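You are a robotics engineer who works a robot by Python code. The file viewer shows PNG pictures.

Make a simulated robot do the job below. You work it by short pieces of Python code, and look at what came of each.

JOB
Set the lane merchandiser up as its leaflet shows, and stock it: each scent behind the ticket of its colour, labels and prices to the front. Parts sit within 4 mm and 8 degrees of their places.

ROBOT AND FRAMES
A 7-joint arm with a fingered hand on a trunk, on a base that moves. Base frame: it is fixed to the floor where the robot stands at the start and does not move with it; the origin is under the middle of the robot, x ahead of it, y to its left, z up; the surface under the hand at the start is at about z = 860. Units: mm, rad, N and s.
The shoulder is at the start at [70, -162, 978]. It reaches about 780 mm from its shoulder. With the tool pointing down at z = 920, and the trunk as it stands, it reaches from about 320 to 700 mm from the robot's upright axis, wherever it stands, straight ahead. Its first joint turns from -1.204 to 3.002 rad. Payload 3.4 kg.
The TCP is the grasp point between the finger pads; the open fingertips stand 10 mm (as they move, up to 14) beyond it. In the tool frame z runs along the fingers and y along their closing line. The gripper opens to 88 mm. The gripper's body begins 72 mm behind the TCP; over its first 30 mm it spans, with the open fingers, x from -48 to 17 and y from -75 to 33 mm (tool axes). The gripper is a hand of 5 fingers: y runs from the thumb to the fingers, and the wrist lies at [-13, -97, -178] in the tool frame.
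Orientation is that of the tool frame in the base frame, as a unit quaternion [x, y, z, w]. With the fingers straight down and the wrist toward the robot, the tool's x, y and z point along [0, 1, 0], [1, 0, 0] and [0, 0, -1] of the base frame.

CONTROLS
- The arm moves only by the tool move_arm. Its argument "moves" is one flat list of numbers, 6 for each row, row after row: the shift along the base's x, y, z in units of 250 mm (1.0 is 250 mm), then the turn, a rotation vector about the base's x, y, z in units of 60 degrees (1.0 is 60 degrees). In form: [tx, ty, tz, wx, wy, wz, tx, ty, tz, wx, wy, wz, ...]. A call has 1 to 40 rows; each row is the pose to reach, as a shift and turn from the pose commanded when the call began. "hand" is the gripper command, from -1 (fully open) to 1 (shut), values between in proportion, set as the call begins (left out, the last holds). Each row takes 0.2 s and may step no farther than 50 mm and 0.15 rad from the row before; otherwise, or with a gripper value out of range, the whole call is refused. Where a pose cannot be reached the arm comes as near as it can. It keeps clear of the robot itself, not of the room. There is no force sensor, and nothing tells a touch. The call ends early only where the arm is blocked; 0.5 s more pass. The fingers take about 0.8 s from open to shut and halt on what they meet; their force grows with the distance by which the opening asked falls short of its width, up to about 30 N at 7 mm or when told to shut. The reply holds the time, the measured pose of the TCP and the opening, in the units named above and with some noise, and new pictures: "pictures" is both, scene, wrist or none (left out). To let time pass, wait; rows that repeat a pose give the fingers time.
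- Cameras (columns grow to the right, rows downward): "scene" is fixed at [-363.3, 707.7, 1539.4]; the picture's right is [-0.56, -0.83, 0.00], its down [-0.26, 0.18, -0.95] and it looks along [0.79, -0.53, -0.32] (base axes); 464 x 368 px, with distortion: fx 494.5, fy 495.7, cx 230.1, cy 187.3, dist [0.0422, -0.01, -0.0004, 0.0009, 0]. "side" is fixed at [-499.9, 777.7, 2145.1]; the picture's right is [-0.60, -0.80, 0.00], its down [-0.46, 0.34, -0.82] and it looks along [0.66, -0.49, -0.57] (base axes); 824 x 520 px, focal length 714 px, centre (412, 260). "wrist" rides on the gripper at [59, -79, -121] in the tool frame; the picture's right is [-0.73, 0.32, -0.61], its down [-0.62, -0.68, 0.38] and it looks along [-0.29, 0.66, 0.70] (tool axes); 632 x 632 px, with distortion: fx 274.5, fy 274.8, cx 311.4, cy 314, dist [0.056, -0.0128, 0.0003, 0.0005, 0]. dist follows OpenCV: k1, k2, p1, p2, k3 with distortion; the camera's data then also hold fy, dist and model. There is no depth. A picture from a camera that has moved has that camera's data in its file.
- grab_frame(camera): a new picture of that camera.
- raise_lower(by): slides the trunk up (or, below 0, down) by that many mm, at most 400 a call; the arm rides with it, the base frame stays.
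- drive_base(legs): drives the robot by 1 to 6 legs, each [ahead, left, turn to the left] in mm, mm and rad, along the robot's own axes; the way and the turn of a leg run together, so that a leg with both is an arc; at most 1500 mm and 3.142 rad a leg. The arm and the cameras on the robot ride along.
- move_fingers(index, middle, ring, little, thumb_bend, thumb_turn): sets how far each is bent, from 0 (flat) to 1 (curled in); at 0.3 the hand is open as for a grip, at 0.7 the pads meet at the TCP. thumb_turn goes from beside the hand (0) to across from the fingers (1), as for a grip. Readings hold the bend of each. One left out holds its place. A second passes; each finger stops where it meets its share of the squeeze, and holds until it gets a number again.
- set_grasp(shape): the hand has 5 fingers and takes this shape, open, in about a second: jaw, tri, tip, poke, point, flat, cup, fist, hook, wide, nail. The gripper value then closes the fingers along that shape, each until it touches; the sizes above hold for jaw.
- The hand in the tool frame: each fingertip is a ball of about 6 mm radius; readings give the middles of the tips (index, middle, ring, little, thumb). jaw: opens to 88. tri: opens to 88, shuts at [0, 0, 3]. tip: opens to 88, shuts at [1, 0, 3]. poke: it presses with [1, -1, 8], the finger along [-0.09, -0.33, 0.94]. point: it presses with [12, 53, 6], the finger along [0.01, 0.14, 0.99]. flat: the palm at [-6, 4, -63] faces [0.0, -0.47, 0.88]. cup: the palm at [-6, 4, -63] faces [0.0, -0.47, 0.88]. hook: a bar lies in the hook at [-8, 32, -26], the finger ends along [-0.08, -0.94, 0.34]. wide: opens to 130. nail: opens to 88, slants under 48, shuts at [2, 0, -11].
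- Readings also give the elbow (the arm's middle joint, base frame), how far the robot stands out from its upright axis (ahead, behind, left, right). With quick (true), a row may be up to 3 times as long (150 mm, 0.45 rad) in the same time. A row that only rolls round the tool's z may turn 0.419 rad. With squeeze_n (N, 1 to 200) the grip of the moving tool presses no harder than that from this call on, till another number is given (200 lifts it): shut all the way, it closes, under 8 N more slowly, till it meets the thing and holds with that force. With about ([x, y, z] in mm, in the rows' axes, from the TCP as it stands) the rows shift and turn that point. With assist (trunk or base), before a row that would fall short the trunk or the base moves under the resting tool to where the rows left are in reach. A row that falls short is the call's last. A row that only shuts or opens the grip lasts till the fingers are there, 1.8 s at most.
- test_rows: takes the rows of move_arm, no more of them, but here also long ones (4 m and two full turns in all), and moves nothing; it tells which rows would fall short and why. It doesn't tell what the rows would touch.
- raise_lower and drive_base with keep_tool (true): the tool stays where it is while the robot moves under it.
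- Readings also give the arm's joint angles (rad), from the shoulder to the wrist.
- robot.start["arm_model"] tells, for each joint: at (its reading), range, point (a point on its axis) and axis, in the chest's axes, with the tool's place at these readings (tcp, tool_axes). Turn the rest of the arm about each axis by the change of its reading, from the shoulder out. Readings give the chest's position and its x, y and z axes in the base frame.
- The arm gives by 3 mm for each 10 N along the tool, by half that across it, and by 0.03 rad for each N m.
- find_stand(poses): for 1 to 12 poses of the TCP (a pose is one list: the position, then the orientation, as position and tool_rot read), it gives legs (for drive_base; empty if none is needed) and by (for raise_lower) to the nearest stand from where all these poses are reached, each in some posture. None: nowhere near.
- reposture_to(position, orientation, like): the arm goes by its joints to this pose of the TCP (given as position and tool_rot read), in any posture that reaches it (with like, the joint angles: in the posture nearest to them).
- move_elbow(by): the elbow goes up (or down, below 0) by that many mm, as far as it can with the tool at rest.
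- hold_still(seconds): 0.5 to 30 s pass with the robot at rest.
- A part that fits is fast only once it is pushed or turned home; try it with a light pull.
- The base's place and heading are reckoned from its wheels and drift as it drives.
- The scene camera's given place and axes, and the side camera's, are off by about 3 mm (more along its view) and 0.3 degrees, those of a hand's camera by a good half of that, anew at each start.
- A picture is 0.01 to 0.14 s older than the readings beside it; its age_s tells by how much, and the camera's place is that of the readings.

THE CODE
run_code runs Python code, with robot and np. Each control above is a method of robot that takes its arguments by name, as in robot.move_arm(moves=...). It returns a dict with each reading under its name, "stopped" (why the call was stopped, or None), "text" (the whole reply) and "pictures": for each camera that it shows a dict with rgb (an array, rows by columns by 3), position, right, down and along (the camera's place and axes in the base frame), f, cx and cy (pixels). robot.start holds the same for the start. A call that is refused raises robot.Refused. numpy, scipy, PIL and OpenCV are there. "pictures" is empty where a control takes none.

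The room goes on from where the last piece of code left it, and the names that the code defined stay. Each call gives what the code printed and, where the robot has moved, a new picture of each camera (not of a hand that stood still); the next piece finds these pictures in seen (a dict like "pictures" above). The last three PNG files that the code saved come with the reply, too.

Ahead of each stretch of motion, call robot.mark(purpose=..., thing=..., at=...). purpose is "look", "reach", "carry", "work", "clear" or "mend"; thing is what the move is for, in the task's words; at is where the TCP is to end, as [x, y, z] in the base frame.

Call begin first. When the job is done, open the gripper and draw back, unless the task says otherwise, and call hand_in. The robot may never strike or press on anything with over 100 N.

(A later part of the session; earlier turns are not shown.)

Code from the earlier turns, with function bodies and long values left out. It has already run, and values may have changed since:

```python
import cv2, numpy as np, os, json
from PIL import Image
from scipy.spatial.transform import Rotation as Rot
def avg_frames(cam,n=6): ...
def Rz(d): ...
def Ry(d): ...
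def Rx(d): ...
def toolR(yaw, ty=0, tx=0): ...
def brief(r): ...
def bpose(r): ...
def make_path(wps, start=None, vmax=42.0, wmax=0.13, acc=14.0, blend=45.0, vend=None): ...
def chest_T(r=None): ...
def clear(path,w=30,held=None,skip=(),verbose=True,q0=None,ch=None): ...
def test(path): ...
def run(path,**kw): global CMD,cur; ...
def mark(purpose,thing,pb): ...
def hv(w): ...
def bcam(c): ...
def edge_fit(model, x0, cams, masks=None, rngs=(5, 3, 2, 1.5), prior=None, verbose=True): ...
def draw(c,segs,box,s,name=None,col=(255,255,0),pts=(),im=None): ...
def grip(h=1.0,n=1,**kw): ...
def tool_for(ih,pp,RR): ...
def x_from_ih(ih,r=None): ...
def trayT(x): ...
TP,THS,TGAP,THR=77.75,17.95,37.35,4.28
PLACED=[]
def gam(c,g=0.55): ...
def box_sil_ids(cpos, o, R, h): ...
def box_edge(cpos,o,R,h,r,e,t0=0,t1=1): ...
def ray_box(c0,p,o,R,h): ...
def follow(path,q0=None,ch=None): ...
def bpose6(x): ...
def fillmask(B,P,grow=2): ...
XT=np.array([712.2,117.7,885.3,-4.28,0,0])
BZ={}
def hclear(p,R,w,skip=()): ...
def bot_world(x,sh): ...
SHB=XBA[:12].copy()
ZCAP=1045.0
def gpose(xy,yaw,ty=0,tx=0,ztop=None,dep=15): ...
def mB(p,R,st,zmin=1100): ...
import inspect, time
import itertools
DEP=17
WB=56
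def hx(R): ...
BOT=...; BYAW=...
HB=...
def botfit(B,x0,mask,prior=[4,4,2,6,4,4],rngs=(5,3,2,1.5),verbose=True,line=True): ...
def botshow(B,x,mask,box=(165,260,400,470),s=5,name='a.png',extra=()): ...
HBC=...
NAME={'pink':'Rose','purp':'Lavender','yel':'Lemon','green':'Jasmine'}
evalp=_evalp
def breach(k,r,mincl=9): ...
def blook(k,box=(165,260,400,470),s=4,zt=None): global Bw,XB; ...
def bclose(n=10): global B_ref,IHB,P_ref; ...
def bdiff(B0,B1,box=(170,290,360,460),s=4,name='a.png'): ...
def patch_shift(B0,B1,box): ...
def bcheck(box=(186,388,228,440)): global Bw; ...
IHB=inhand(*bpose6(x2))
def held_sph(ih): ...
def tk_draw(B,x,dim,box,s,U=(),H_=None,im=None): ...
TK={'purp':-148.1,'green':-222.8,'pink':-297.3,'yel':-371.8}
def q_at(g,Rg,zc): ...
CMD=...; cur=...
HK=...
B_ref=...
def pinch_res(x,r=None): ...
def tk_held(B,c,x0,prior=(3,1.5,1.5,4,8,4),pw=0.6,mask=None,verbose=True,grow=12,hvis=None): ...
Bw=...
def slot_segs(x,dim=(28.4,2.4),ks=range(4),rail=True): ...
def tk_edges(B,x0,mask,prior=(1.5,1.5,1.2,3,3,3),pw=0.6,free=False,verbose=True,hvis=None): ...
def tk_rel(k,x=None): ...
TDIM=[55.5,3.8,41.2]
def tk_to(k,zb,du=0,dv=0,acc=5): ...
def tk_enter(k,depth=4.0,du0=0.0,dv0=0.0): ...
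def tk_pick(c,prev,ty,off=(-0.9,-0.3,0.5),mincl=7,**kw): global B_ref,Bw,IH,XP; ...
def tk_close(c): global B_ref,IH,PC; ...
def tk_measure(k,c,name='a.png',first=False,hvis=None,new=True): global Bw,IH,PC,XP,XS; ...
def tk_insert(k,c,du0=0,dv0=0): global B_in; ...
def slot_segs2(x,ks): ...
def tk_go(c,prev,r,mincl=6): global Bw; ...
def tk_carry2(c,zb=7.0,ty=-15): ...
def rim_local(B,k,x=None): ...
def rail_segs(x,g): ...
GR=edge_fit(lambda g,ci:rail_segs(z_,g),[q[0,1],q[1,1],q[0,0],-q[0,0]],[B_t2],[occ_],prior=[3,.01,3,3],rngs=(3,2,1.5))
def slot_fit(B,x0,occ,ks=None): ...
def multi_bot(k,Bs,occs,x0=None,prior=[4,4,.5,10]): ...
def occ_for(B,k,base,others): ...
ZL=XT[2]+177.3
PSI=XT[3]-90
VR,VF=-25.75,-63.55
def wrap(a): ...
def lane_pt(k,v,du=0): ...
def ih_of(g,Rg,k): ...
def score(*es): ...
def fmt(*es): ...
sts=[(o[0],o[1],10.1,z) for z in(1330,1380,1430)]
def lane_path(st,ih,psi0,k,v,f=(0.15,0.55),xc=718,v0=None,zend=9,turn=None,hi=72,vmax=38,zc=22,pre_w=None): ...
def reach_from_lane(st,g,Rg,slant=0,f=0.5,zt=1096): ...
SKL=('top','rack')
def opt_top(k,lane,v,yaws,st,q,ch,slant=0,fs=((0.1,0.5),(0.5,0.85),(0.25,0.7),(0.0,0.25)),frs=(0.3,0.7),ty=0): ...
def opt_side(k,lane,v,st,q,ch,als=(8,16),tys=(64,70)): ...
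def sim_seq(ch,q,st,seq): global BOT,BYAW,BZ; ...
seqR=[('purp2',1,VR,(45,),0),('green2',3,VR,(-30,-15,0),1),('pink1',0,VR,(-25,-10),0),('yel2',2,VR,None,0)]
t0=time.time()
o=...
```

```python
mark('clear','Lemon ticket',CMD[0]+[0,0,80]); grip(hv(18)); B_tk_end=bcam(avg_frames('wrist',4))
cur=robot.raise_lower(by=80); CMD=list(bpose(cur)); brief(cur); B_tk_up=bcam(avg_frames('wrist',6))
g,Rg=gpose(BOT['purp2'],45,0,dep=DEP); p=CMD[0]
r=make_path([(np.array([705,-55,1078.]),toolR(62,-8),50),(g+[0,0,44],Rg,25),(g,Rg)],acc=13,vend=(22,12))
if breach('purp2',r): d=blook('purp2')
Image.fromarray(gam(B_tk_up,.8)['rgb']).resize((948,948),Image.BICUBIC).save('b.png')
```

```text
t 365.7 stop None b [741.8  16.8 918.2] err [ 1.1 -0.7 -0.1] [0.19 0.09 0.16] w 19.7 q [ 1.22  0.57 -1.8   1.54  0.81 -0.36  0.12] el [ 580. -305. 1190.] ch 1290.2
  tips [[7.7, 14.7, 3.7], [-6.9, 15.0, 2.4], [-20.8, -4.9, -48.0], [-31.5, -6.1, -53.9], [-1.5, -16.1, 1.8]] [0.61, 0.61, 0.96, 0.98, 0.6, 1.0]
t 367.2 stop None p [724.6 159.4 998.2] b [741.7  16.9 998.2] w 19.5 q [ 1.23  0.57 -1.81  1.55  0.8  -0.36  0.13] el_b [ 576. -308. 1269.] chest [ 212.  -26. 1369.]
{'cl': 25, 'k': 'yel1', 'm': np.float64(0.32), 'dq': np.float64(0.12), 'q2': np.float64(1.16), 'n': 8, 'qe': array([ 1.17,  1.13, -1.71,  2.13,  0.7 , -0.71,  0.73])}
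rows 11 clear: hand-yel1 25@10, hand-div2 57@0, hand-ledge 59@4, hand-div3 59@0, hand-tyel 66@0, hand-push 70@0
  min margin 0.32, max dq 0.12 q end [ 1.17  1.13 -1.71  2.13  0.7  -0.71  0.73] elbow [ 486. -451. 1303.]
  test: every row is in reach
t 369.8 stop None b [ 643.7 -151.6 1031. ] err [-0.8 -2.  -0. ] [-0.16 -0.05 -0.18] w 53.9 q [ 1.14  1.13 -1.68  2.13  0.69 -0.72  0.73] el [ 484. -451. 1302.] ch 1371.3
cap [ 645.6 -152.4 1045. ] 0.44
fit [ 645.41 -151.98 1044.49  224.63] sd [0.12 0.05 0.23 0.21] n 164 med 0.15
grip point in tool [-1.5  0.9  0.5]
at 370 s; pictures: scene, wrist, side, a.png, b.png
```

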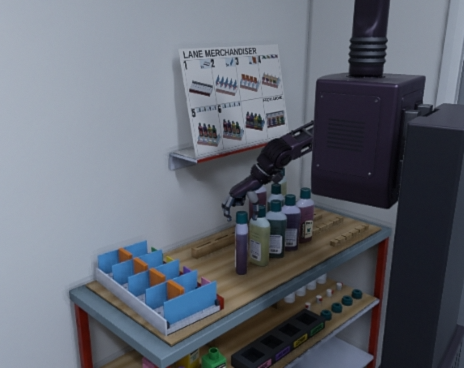

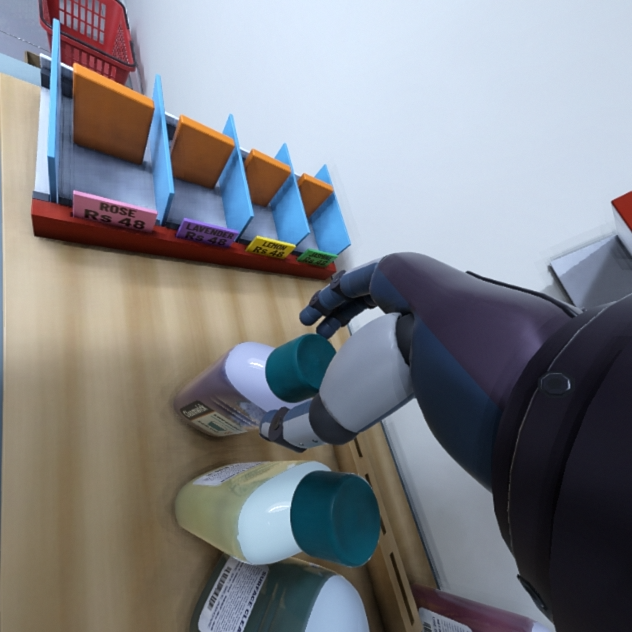

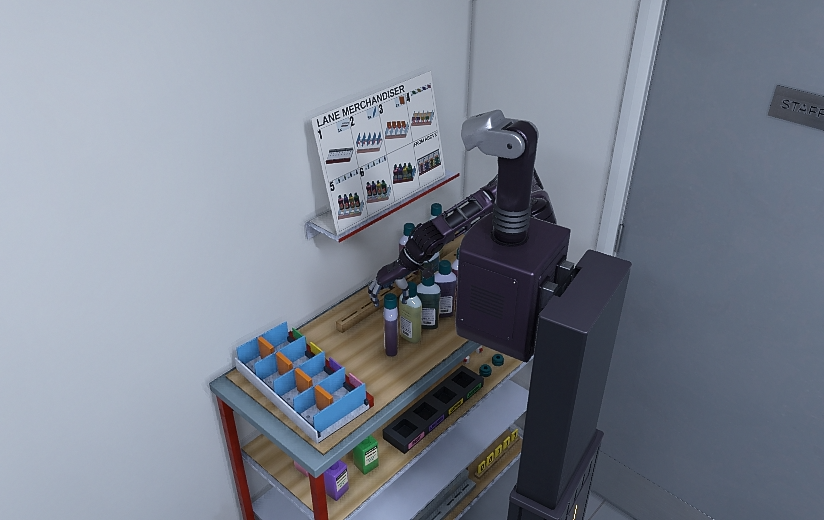

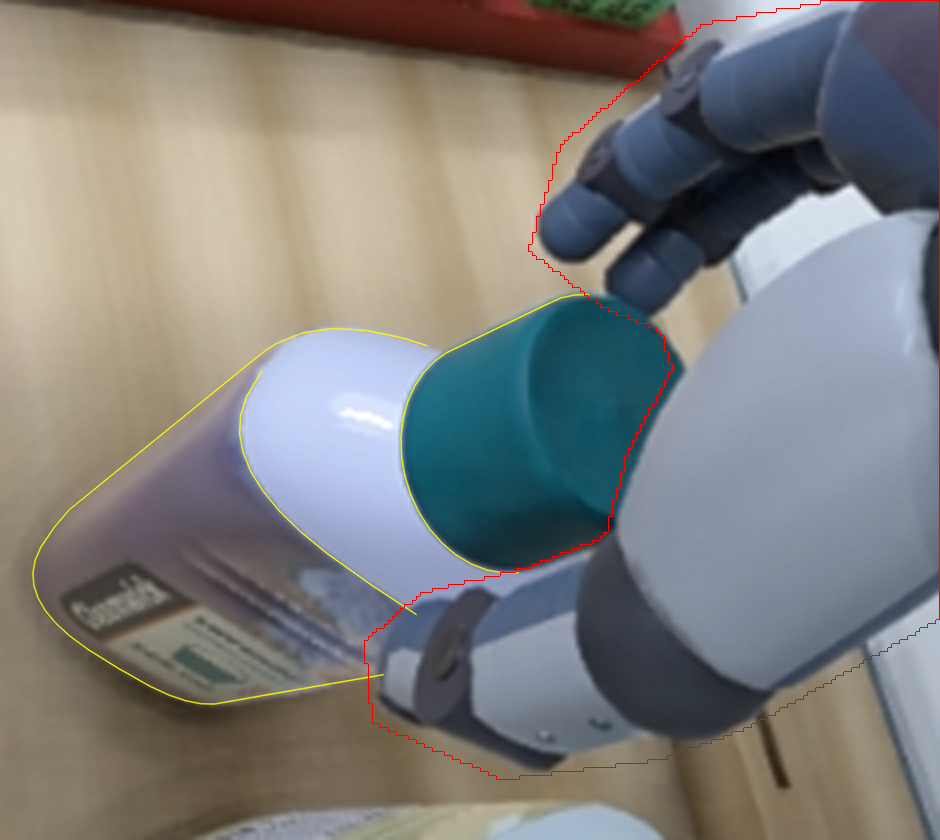

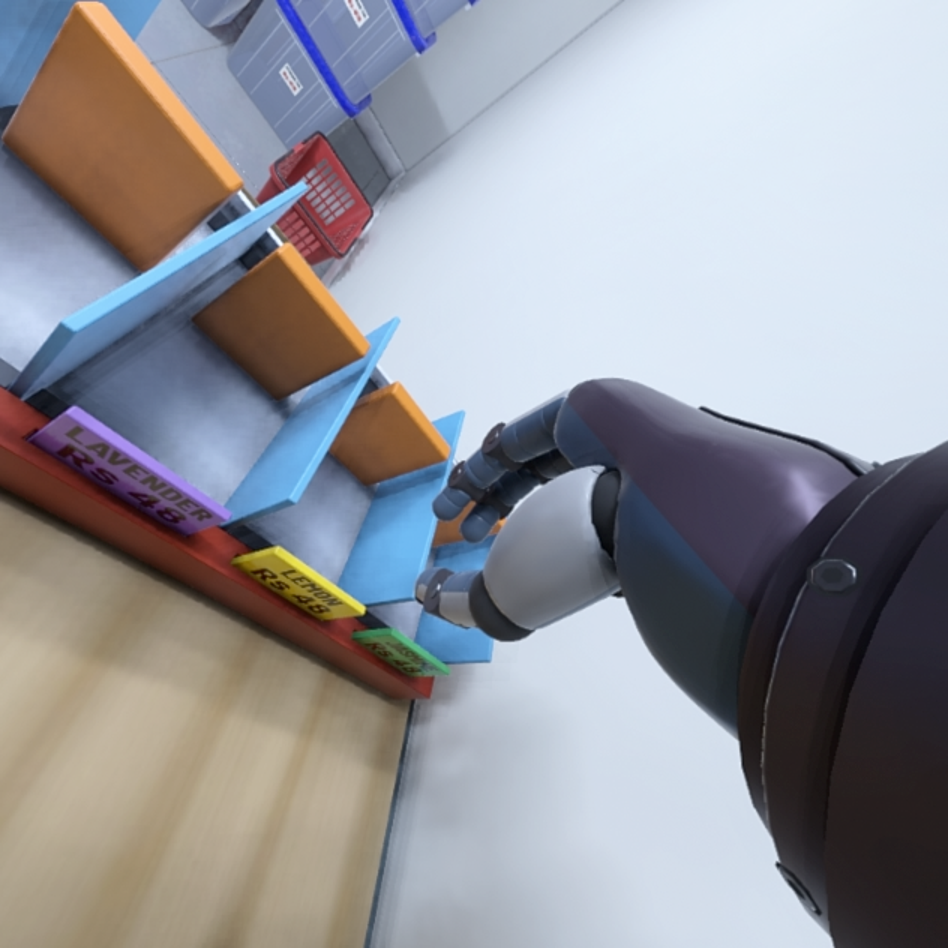

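```python
B_r0=Bw
def tk_x(k,x=None,d=(0,0,0),lean=0): 
    x=XT if x is None else x; return np.r_[trayT(np.r_[x[:4],0,0])[0]((k-1.5)*TP+d[0],-99.1+d[1],42.2+d[2]),x[3],lean,0]
def div_box(j,x,du=0,lean=0): 
    f,o,R=trayT(np.r_[x[:4],0,0]); Rd=R@Ry(lean); return f((j-2)*TP+du,-13,0)+Rd@[0,0,30.3],Rd,np.array([2.0,78,30.3])
def push_box(k,x,dv=0,lean=0,du=0): 
    f,o,R=trayT(np.r_[x[:4],0,0]); Rd=R@Rx(lean); return f((k-1.5)*TP+du,dv,0)+Rd@[0,0,35],Rd,np.array([28,5.8,35.])
def allbox(o,R,h): 
    C=np.array(list(itertools.product((-1,1),repeat=3)),float); return [(o+R@(C[i]*h),o+R@(C[j]*h)) for i in range(8) for j in range(i) if (C[i]!=C[j]).sum()==1]
print(PLACED[0][:4] if len(PLACED) else None)
occ=HB.copy()
xs=edge_fit(lambda z,ci:rail_segs(z,GR),XT[:4],[Bw],[occ],rngs=(4,3,2),prior=[3,3,.5,.3])
im=draw(gam(Bw,.8),rail_segs(xs,GR)+[s for j in range(5) for s in allbox(*div_box(j,xs))]+[s for k in range(4) for s in allbox(*push_box(k,xs))],(20,10,370,290),4)
for k in range(4): im=tk_draw(Bw,tk_x(k,xs),TDIM,(20,10,370,290),4,H_=29,im=im)
Image.fromarray(im).save('a.png')
```

```text
[array([ -4. , -90.6,   0. ]), array([ -4. , -90.6,  30.3]), array([ -4. , -90.6,  60.6]), array([ -4.  , -53.05,   0.  ])]
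fit [708.74 120.87 886.17  -2.47] sd [0.16 0.23 0.2  0.08] n 109 med 0.42
at 370 s; pictures: a.png
```

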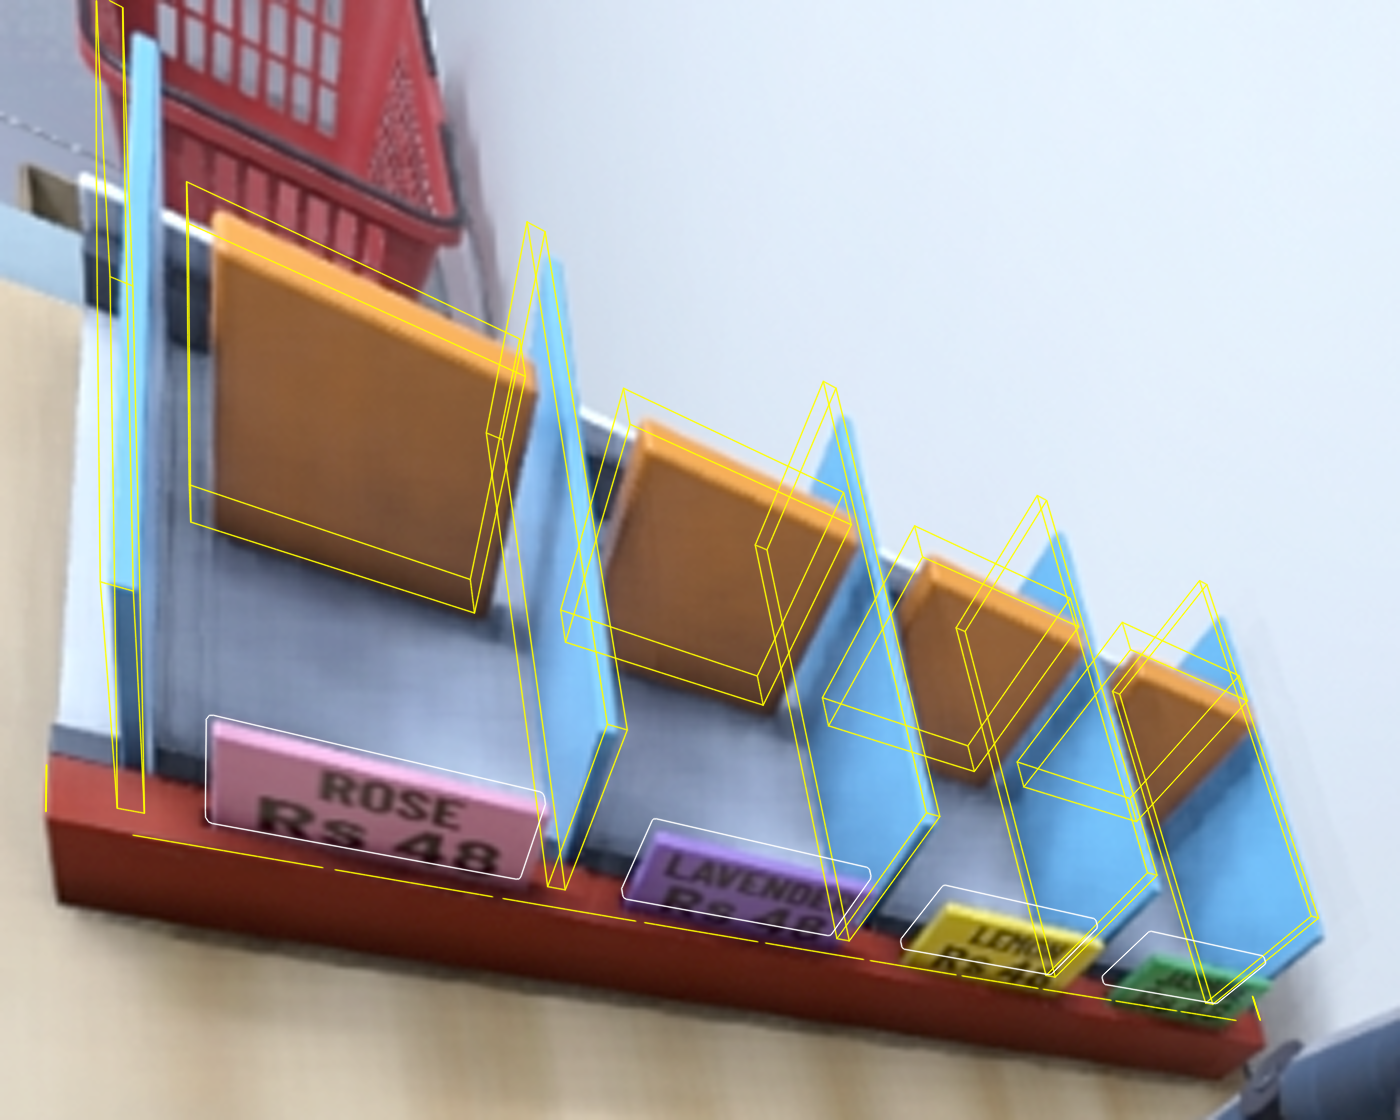

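```python
ASM=dict(div=np.zeros((5,2)),push=np.zeros((4,3)),tk=np.zeros((4,3)))   # div: du,lean; push: du,dv,lean; tk: dv,dz,lean
def asm_boxes(x,A=None):
    A=ASM if A is None else A; f,o,R=trayT(np.r_[x[:4],0,0]); L=[]
    for j in range(5): Rd=R@Ry(A['div'][j,1]); L.append((f((j-2)*TP+A['div'][j,0],-15.5,0)+Rd@[0,0,30.3],Rd,np.array([2.0,75.1,30.3]),0.8))
    for k in range(4): Rd=R@Rx(A['push'][k,2]); L.append((f((k-1.5)*TP+A['push'][k,0],A['push'][k,1],0)+Rd@[0,0,35],Rd,np.array([28,5.8,35.]),1.5))
    for k in range(4): Rd=R@Rx(A['tk'][k,2]); L.append((f((k-1.5)*TP,-99.1+A['tk'][k,0],1+A['tk'][k,1])+Rd@[0,0,20.6],Rd,np.array([27.75,1.9,20.6]),0.7))
    L.append((f(0,-99.0,-2.5),R,np.array([166.8,7.6,15.5]),0.1)); L.append((f(0,-87.4,6.5),R,np.array([166.8,3.9,6.5]),0.1))
    return L
def asm_ids(B,x,A=None):
    Bx=asm_boxes(x,A); cp_=B['position']; l=[]
    for i,(o,R,h,r) in enumerate(Bx[:-1]):
        for e in box_sil_ids(cp_,o,R,h):
            n=max(1,int(h[e[0]]/7))
            if h[e[0]]<5: continue
            if e[0]!=2 and e[2]==-1 and i<13 and not(5<=i<9): continue
            if i==13 and (e[0]!=2 and e[2]==-1 or (e[0]==0 and e[1]==1)): continue
            for t in range(n):
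                s=box_edge(cp_,o,R,h,r,e,t/n,(t+1)/n)
                if not any(ray_box(cp_,p,o2,R2,h2+0.8) for j,(o2,R2,h2,r2) in enumerate(Bx) if j!=i for p in s): l.append((i,e,t/n,(t+1)/n))
    return l
def asm_segs(B,x,ids,A=None):
    Bx=asm_boxes(x,A); return [box_edge(B['position'],*Bx[i],e,a,b) for i,e,a,b in ids]
def asm_fit(B,x0,occ,prior=[4,4,.7,.25],rngs=(4,3,2,1.5),verbose=True):
    ids=asm_ids(B,x0); return np.r_[edge_fit(lambda z,ci:asm_segs(B,z,ids),np.array(x0[:4],float),[B],[occ],rngs=rngs,prior=prior,verbose=verbose),0,0]
Bs=[B_r0,B_tk_up]; occs=[HB,HK]; xs=[asm_fit(B,XT,m) for B,m in zip(Bs,occs)]
def unp(z): return dict(div=z[8:18].reshape(5,2),push=z[18:30].reshape(4,3),tk=z[30:42].reshape(4,3))
idl=[asm_ids(B,x) for B,x in zip(Bs,xs)]
z=edge_fit(lambda z,ci:asm_segs(Bs[ci],z[4*ci:4*ci+4],idl[ci],unp(z)),np.r_[xs[0][:4],xs[1][:4],np.zeros(34)],Bs,occs,rngs=(3.5,2.5,1.5),prior=[2,2,.5,.1]*2+[1,2]*5+[.4,.4,1.5]*4+[.2,.7,2]*4,verbose=False)
A=unp(z); print(z[:8].round(2)); [print(k,v.round(1).tolist()) for k,v in A.items()]
draw(gam(B_r0,.8),asm_segs(B_r0,z[:4],idl[0],A),(20,10,370,290),4,'a.png');
```

```text
fit [712.19 116.61 884.18  -4.31] sd [0.03 0.1  0.11 0.02] n 497 med 0.35
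fit [712.79 117.93 885.94  -4.09] sd [0.02 0.04 0.06 0.02] n 571 med 0.25
[712.29 117.74 884.01  -4.23 712.51 119.32 885.44  -4.11]
div [[0.2, -0.3], [-1.0, 1.4], [0.0, -1.1], [-0.1, 2.7], [0.2, 2.5]]
push [[-0.3, -0.6, 0.1], [-0.2, -0.8, 0.2], [0.5, -1.1, -0.1], [0.1, -1.2, 0.1]]
tk [[-0.0, 2.8, 4.6], [-0.0, 0.8, 2.0], [-1.8, 1.4, 0.1], [-2.0, 1.4, 0.1]]
at 370 s; pictures: a.png
```

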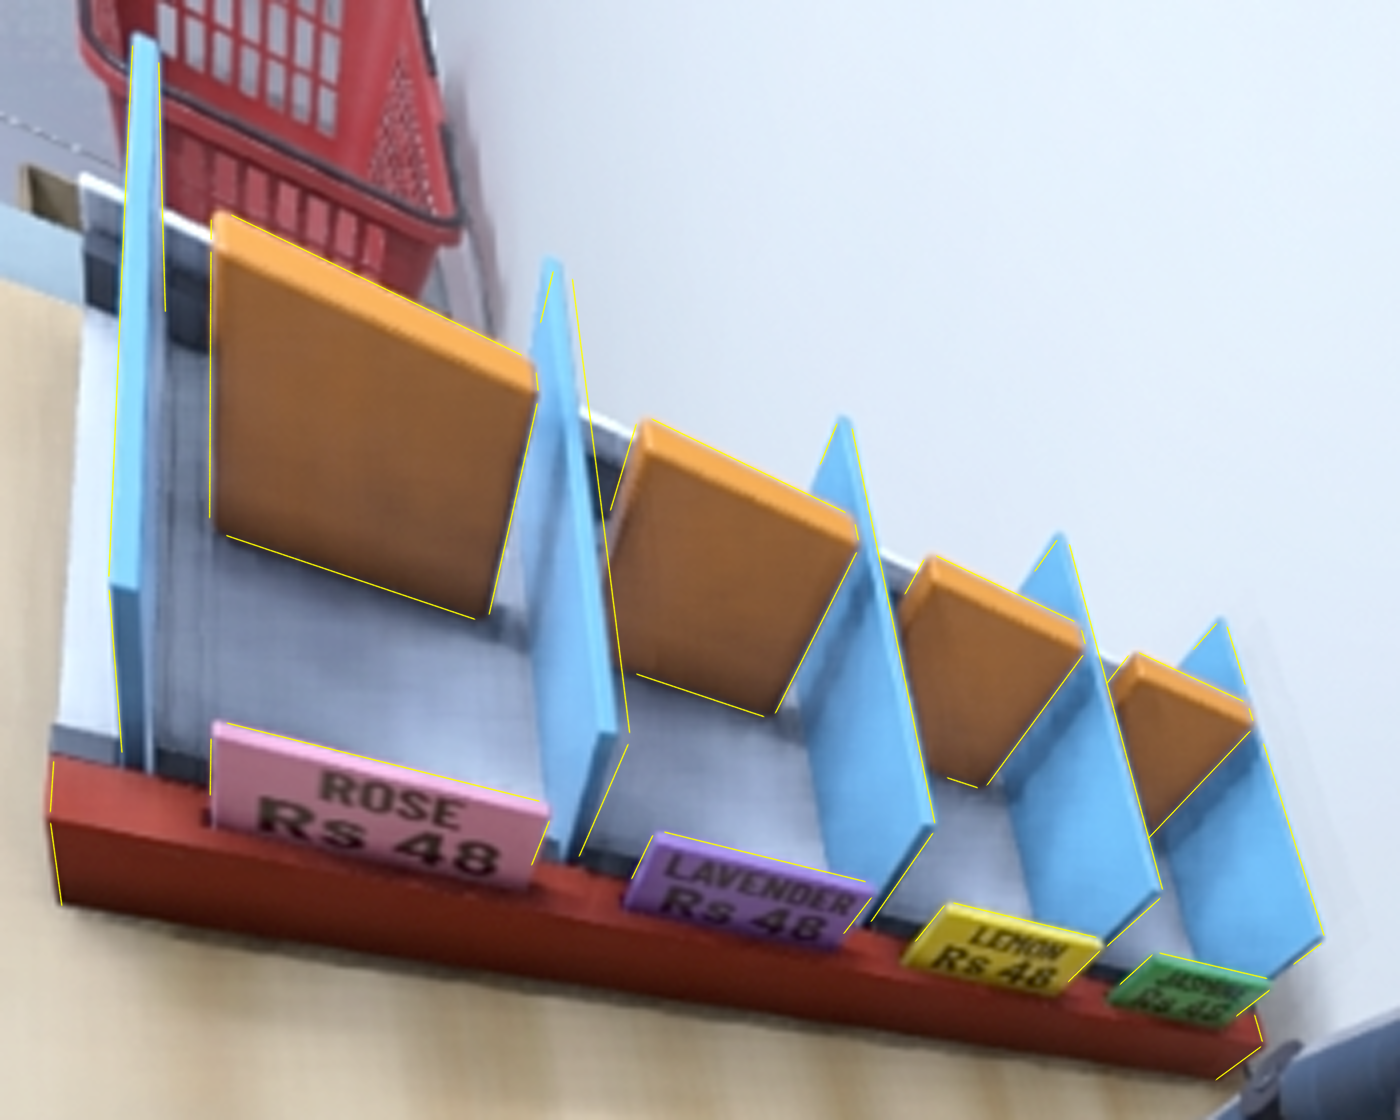

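```python
z0=z.copy(); z0[10:12]=[0,-2.5]; z0[18:42]=0
z=edge_fit(lambda z,ci:asm_segs(Bs[ci],z[4*ci:4*ci+4],idl[ci],unp(z)),z0,Bs,occs,rngs=(2.5,2,1.5),prior=[2,2,.5,.1]*2+[.5,2]*5+[.3,.3,1]*4+[.05,.3,2]*4,verbose=False)
A=unp(z); print(z[:8].round(2)); [print(k,v.round(1).tolist()) for k,v in A.items()]; ASM=A
Bw=B_r0
def to_lane(k,lane,v,f,go=True,**kw):
    global IHB
    c=lane_path(CMD,IHB,BYAW[k],lane,v,f,**kw); n=len(c)-7; F=follow(c[:2])
    e=evalp(c[2:n],28,held_sph(IHB),SKL+(k,),F[-1][0]); e3=evalp(c[n:],28,None,('top',k),e['qe']); print(fmt(e,e3)); clear(c,28,held_sph(IHB),SKL+(k,))
    if go and min(e['cl'],e3['cl'])>=7 and min(e['m'],e3['m'])>0.13 and test(c):
        mark('carry',NAME[k[:-1]]+' bottle',tool_for(IHB,np.r_[lane_pt(lane,v),ZL],Rz(PSI))[0]); run(c); print(cur['fingertips']); return True
if bclose():
    print(patch_shift(B_r0,B_ref,(180,398,225,435)),patch_shift(B_r0,B_ref,(255,350,285,385)))
    if to_lane('purp2',1,VR,(0.1,0.5),zend=10):
        Bw=bcam(avg_frames('wrist',5)); print(patch_shift(B_ref,Bw,(180,398,225,435)),patch_shift(B_ref,Bw,(255,350,285,385))); bdiff(B_ref,Bw,(160,300,350,460))
```

```text
[713.06 117.8  883.86  -4.24 712.69 118.8  885.66  -4.23]
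div [[-0.5, -0.3], [0.3, -3.4], [-0.5, -0.9], [-0.3, 2.2], [0.1, 1.9]]
push [[-0.4, -0.5, 0.1], [-0.5, -0.5, 0.3], [0.1, -0.7, -0.0], [0.0, -0.1, 1.0]]
tk [[-0.0, -0.0, 1.2], [-0.0, -0.0, 1.0], [-0.0, 1.4, 2.1], [-0.0, 1.9, 2.6]]
t 371.3 stop None b [ 643.6 -151.2 1031.1] err [-0.8 -1.7  0.1] [-0.16 -0.05 -0.18] w 30.1 q [ 1.14  1.13 -1.68  2.13  0.69 -0.72  0.73] el [ 484. -451. 1302.] ch 1371.3
  tips [[7.1, 19.0, 3.8], [-6.4, 18.6, 3.3], [-20.8, -5.4, -47.6], [-30.0, -5.2, -51.2], [-1.2, -22.9, 1.6]] [0.59, 0.58, 0.95, 0.97, 0.54, 1.0]
[0.   1.   0.98] [0.   2.33 1.  ]
| cl 21 div1 m 0.35 dq 0.16 n 7 | cl 96 push m 0.62 dq 0.12 n 7
rows 16 clear: held-div1 3@13, held-div2 3@13, held-push 15@12, held-yel1 24@0, held-rail 26@15, held-tpurp 27@8
  min margin 0.35, max dq 0.16 q end [ 1.35  0.42 -1.72  1.59  1.47 -0.71 -0.18] elbow [ 598. -260. 1303.]
  test: every row is in reach
t 374.9 stop None b [ 667.8   78.6 1060.5] err [-0.1 -1.5  0.4] [ 0.06 -0.09 -0.25] w 26.3 q [ 1.37  0.42 -1.74  1.6   1.47 -0.69 -0.16] el [ 600. -259. 1307.] ch 1370.1
[[8.2, 15.4, 2.7], [-7.8, 18.8, 2.9], [-20.5, -4.4, -55.3], [-31.2, -3.7, -59.1], [0.2, -22.2, 2.3]]
[0.   0.67 0.67] [0.67 0.33 0.99]
at 375 s; pictures: scene, wrist, side, a.png
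```

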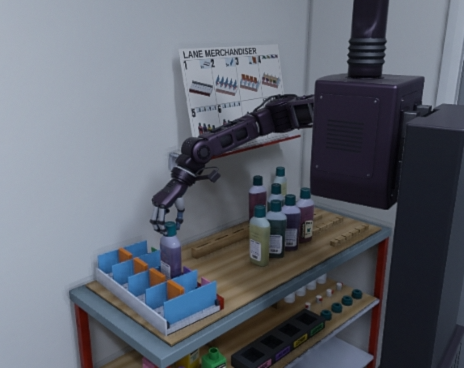

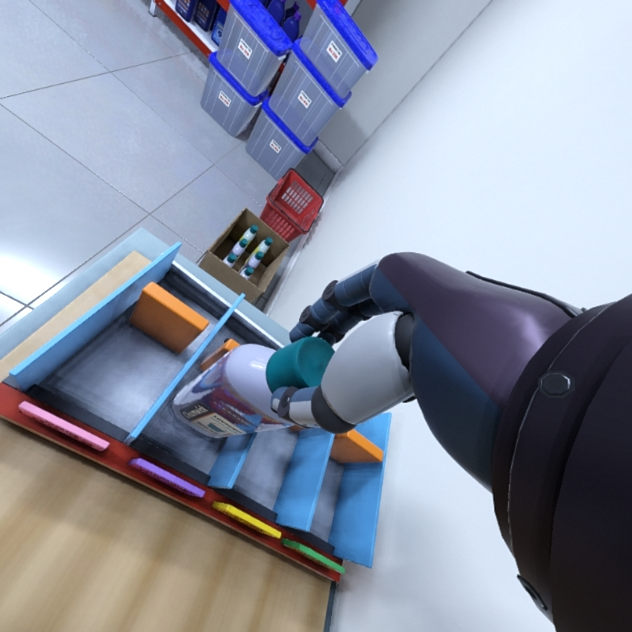

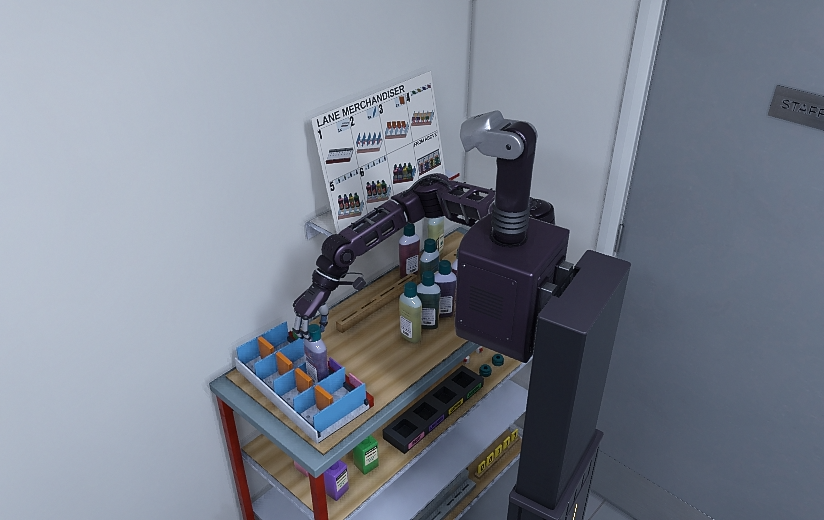

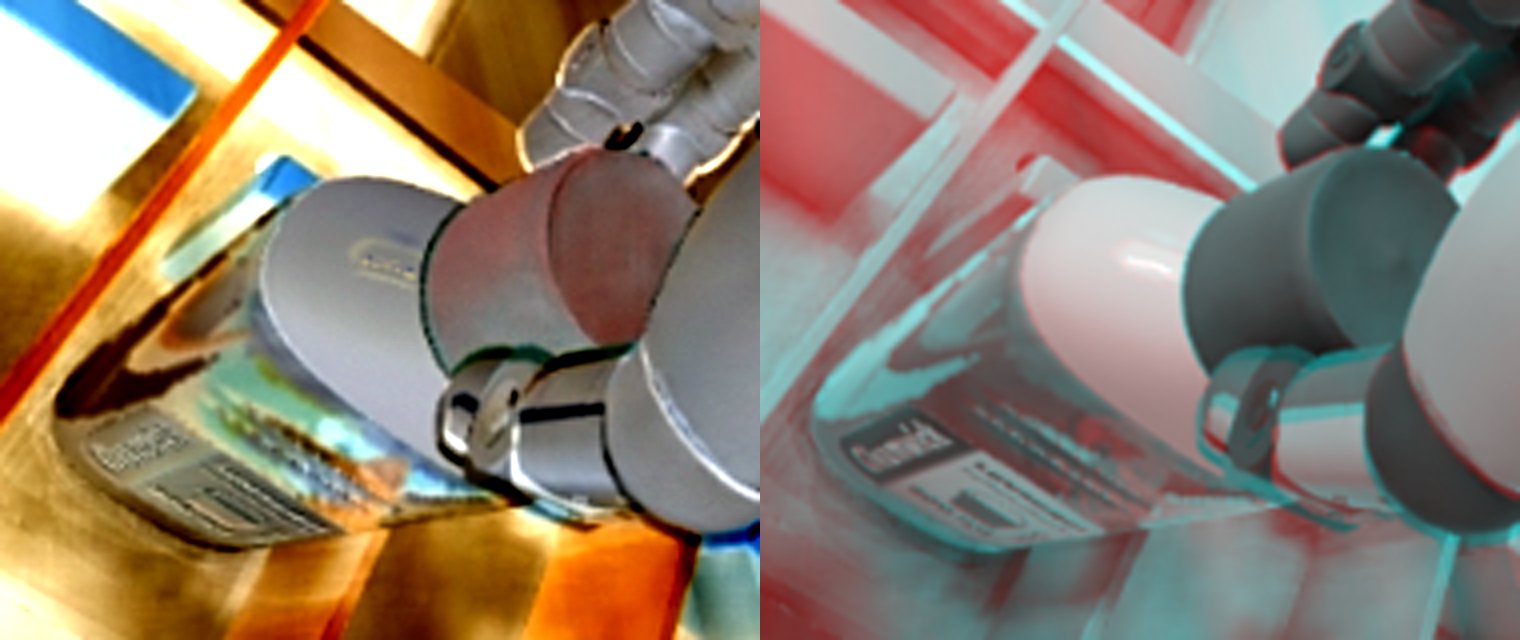

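```python
import inspect
print(x_from_ih(IHB).round(1), lane_pt(1,VR), XT)
Image.fromarray(Bw['rgb'].astype(np.uint8)).resize((1264,1264),Image.BICUBIC).save('w.png')
```

```text
[ 669.6   79.2 1073.9  -94.5    0.1    0.1] [670.82  94.72] [711.5  117.5  886.2   -4.27   0.     0.  ]
at 375 s; pictures: w.png
```

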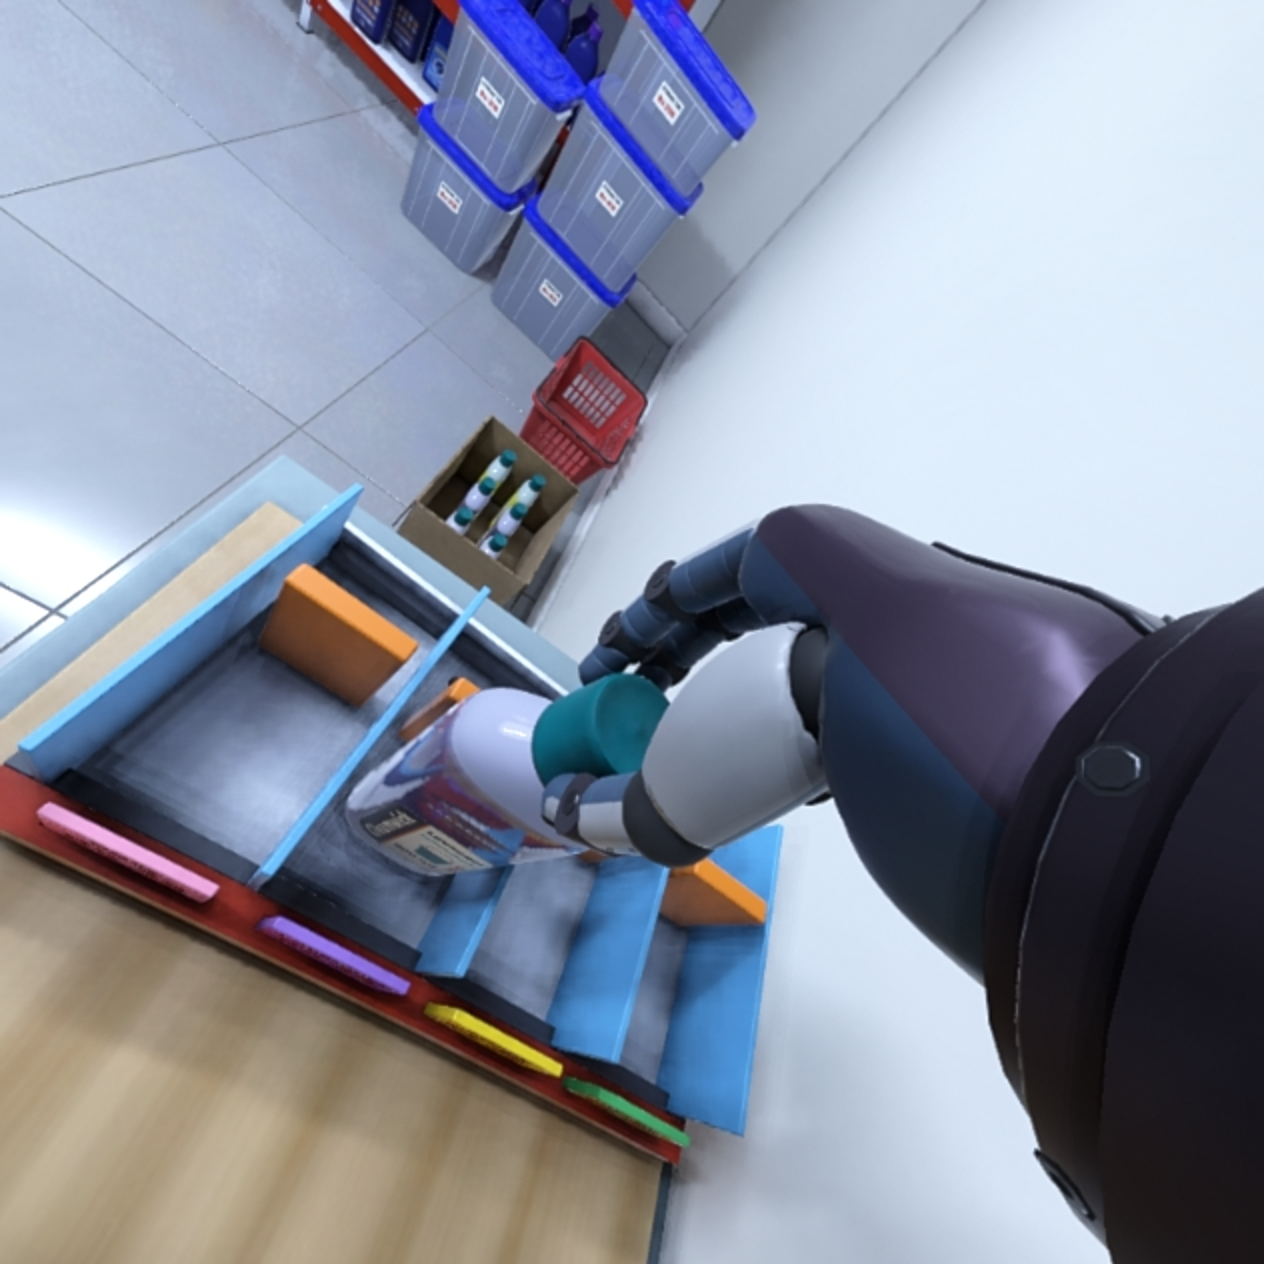

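```python
def botmask(B,x,grow=3):
    m=np.zeros(B['rgb'].shape[:2],bool)
    for P in bot_world(np.r_[x,np.zeros(6-len(x))],SHB)[:2]: m|=fillmask(B,P,grow)
    return m
xb=x_from_ih(IHB); occ=HBC|botmask(Bw,xb)
xt=asm_fit(Bw,XT,occ); print(xt.round(2))
xf=botfit(Bw,xb,HBC,prior=[3,3,1,3,2,2],rngs=(3,2,1.5,1.5)); print(xb.round(1),xf.round(1))
im=botshow(Bw,xf,HBC,box=(100,270,360,520),s=5,extra=asm_segs(Bw,xt,asm_ids(Bw,xt)))
```

```text
fit [712.   118.02 884.29  -4.17] sd [0.02 0.03 0.05 0.01] n 553 med 0.17
[712.   118.02 884.29  -4.17   0.     0.  ]
fit [ 670.36   78.26 1072.39  -95.64   -0.12   -0.01] sd [0.1  0.15 0.25 0.19 0.05 0.06] n 182 med 0.17
[ 669.6   79.2 1073.9  -94.5    0.1    0.1] [ 670.4   78.3 1072.4  -95.6   -0.1   -0. ]
at 375 s; pictures: a.png
```

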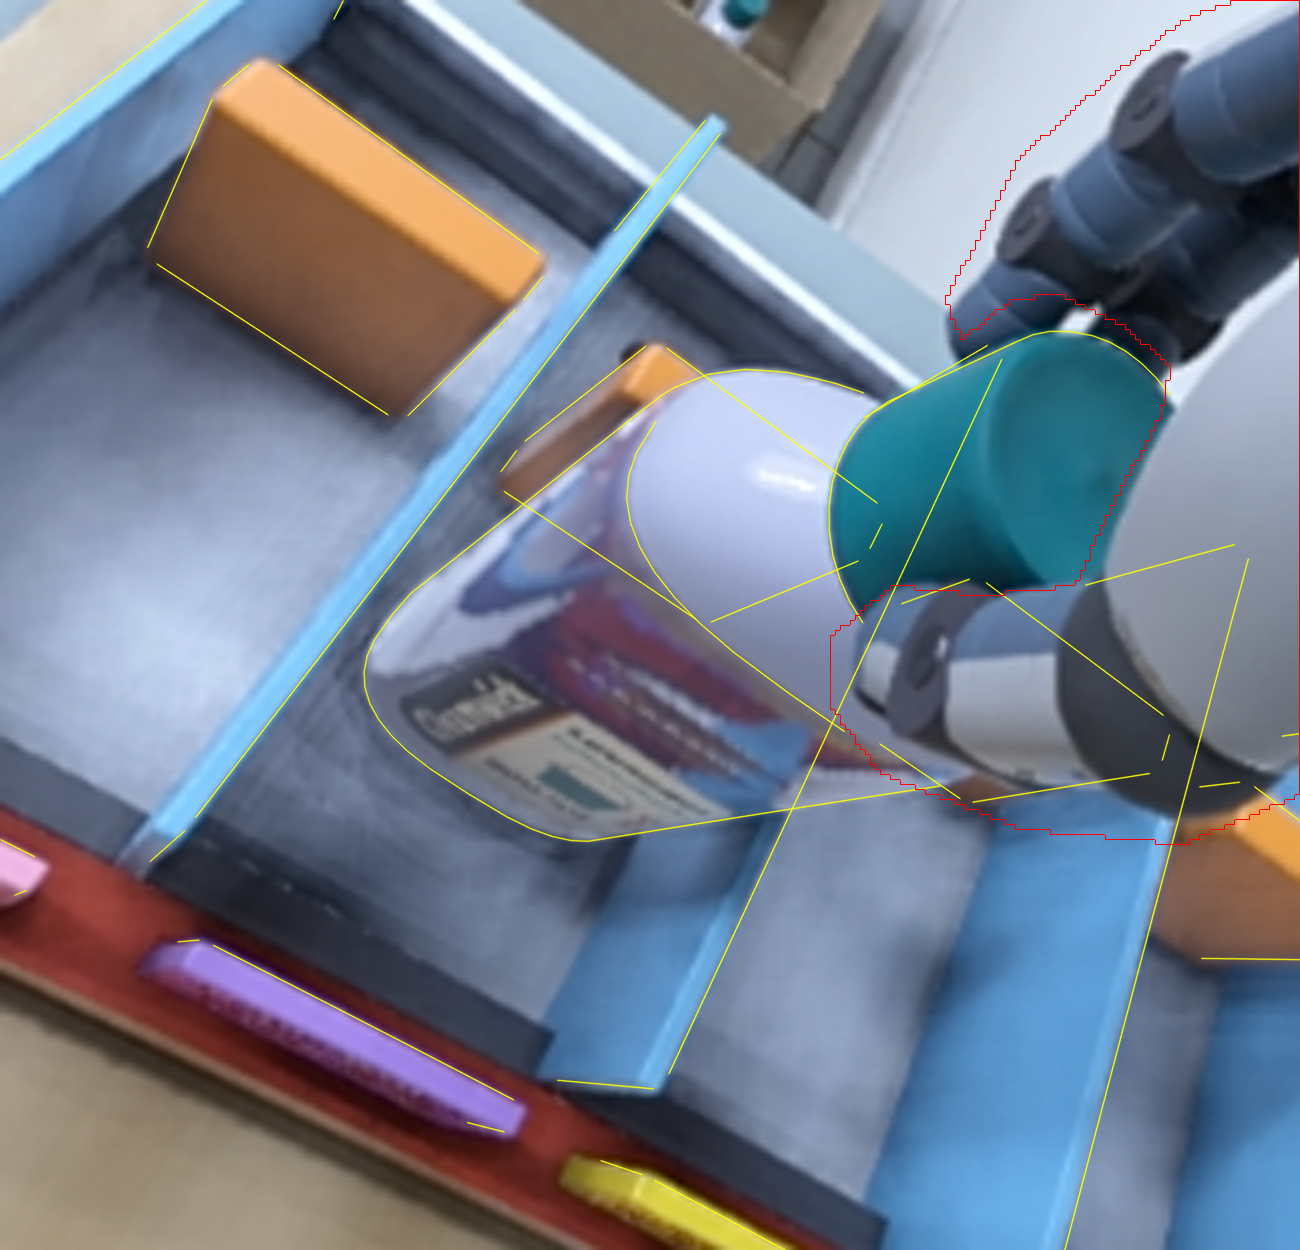

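```python
def brel(xb,xt):
    f,o,R=trayT(xt); p,Rb=bpose6(xb); base=p-Rb[:,2]*SHB[11]; mid=p-Rb[:,2]*SHB[11]*.6
    return R.T@(p-o),R.T@(base-o),wrap(xb[3]-(xt[3]-90))
print(SHB, [np.round(a,1) for a in brel(xf,xt)], -0.5*TP, VR)
```

```text
[ 17.09  16.04  28.24  33.35  17.93   2.87  60.22 177.25  30.31  17.63   2.53  51.12] [array([-38.6, -42.7, 188.1]), array([-38.7, -42.7, 137. ]), np.float64(-1.5)] -38.875 -25.75
at 375 s; pictures: none, as the robot has not moved
```

```python
def brel(xb,xt):
    f,o,R=trayT(xt); p,Rb=bpose6(np.r_[xb,np.zeros(6-len(xb))]); base=p-Rb[:,2]*SHB[7]
    return R.T@(p-o),R.T@(base-o),wrap(xb[3]-(xt[3]-90))
def set_path(xf,xt,lane,v,du=0,press=1.2,dyaw=True,zs=5):
    cp,bs,dy=brel(xf,xt); R=trayT(xt)[2]; d=np.array([(lane-1.5)*TP+du-bs[0],v-bs[1],-bs[2]-press]); print('shift',d.round(1),'yaw',round(-dy,1))
    Rn=Rz(-dy*0.7)@CMD[1] if dyaw else CMD[1]; c=np.array(xf[:3]); off=(Rn@CMD[1].T)@(CMD[0]-c)-(CMD[0]-c)
    return make_path([(CMD[0]+off+R@np.r_[d[:2],min(0,d[2]+zs+press)],Rn,3),(CMD[0]+off+R@d,Rn)],acc=5,vmax=10,vend=(6,4))
pth=set_path(xf,xt,1,VR-0.3); print(len(pth),[ (p[0]-CMD[0]).round(1) for p in pth])
mark('carry','Lavender bottle',pth[-1][0]); run(pth); bcheck()
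xb=x_from_ih(IHB); xt=asm_fit(Bw,XT,HBC|botmask(Bw,xb)); xf=botfit(Bw,xb+[.8,-.9,-1.5,0,0,0],HBC,prior=[3,3,1,3,2,2],rngs=(3,2,1.5,1.5)); print([np.round(a,1) for a in brel(xf,xt)])
im=botshow(Bw,xf,HBC,box=(100,270,360,520),s=4)
```

```text
shift [  0.1  16.6 -12.1] yaw 1.5
5 [array([ 0.2,  2.4, -0.8]), array([ 0.7,  9.3, -3.3]), array([ 1.2, 15.5, -5.9]), array([ 1.3, 16.5, -9.6]), array([  1.3,  16.5, -12.1])]
t 376.9 stop None b [ 667.4   95.8 1049.3] err [-1.8 -0.9  1.2] [-0.09 -0.3  -0.25] w 26.3 q [ 1.34  0.36 -1.74  1.52  1.47 -0.68 -0.19] el [ 601. -241. 1298.] ch 1370.3
shift label/cap [-1.17 -0.5   0.73] [ 0.83 -0.17  0.99] z 1049.3 1031.1 [ 669.2   96.5 1062.7  -93.5    0.3   -0.1]
fit [712.66 117.29 885.29  -4.19] sd [0.02 0.02 0.05 0.01] n 704 med 0.27
fit [ 671.13   95.25 1062.24  -94.92   -0.72   -0.11] sd [0.09 0.15 0.24 0.2  0.04 0.06] n 181 med 0.15
[array([-39.8, -25. , 177. ]), array([-42. , -25.3,  -0.3]), np.float64(-0.7)]
at 377 s; pictures: scene, wrist, side, a.png
```

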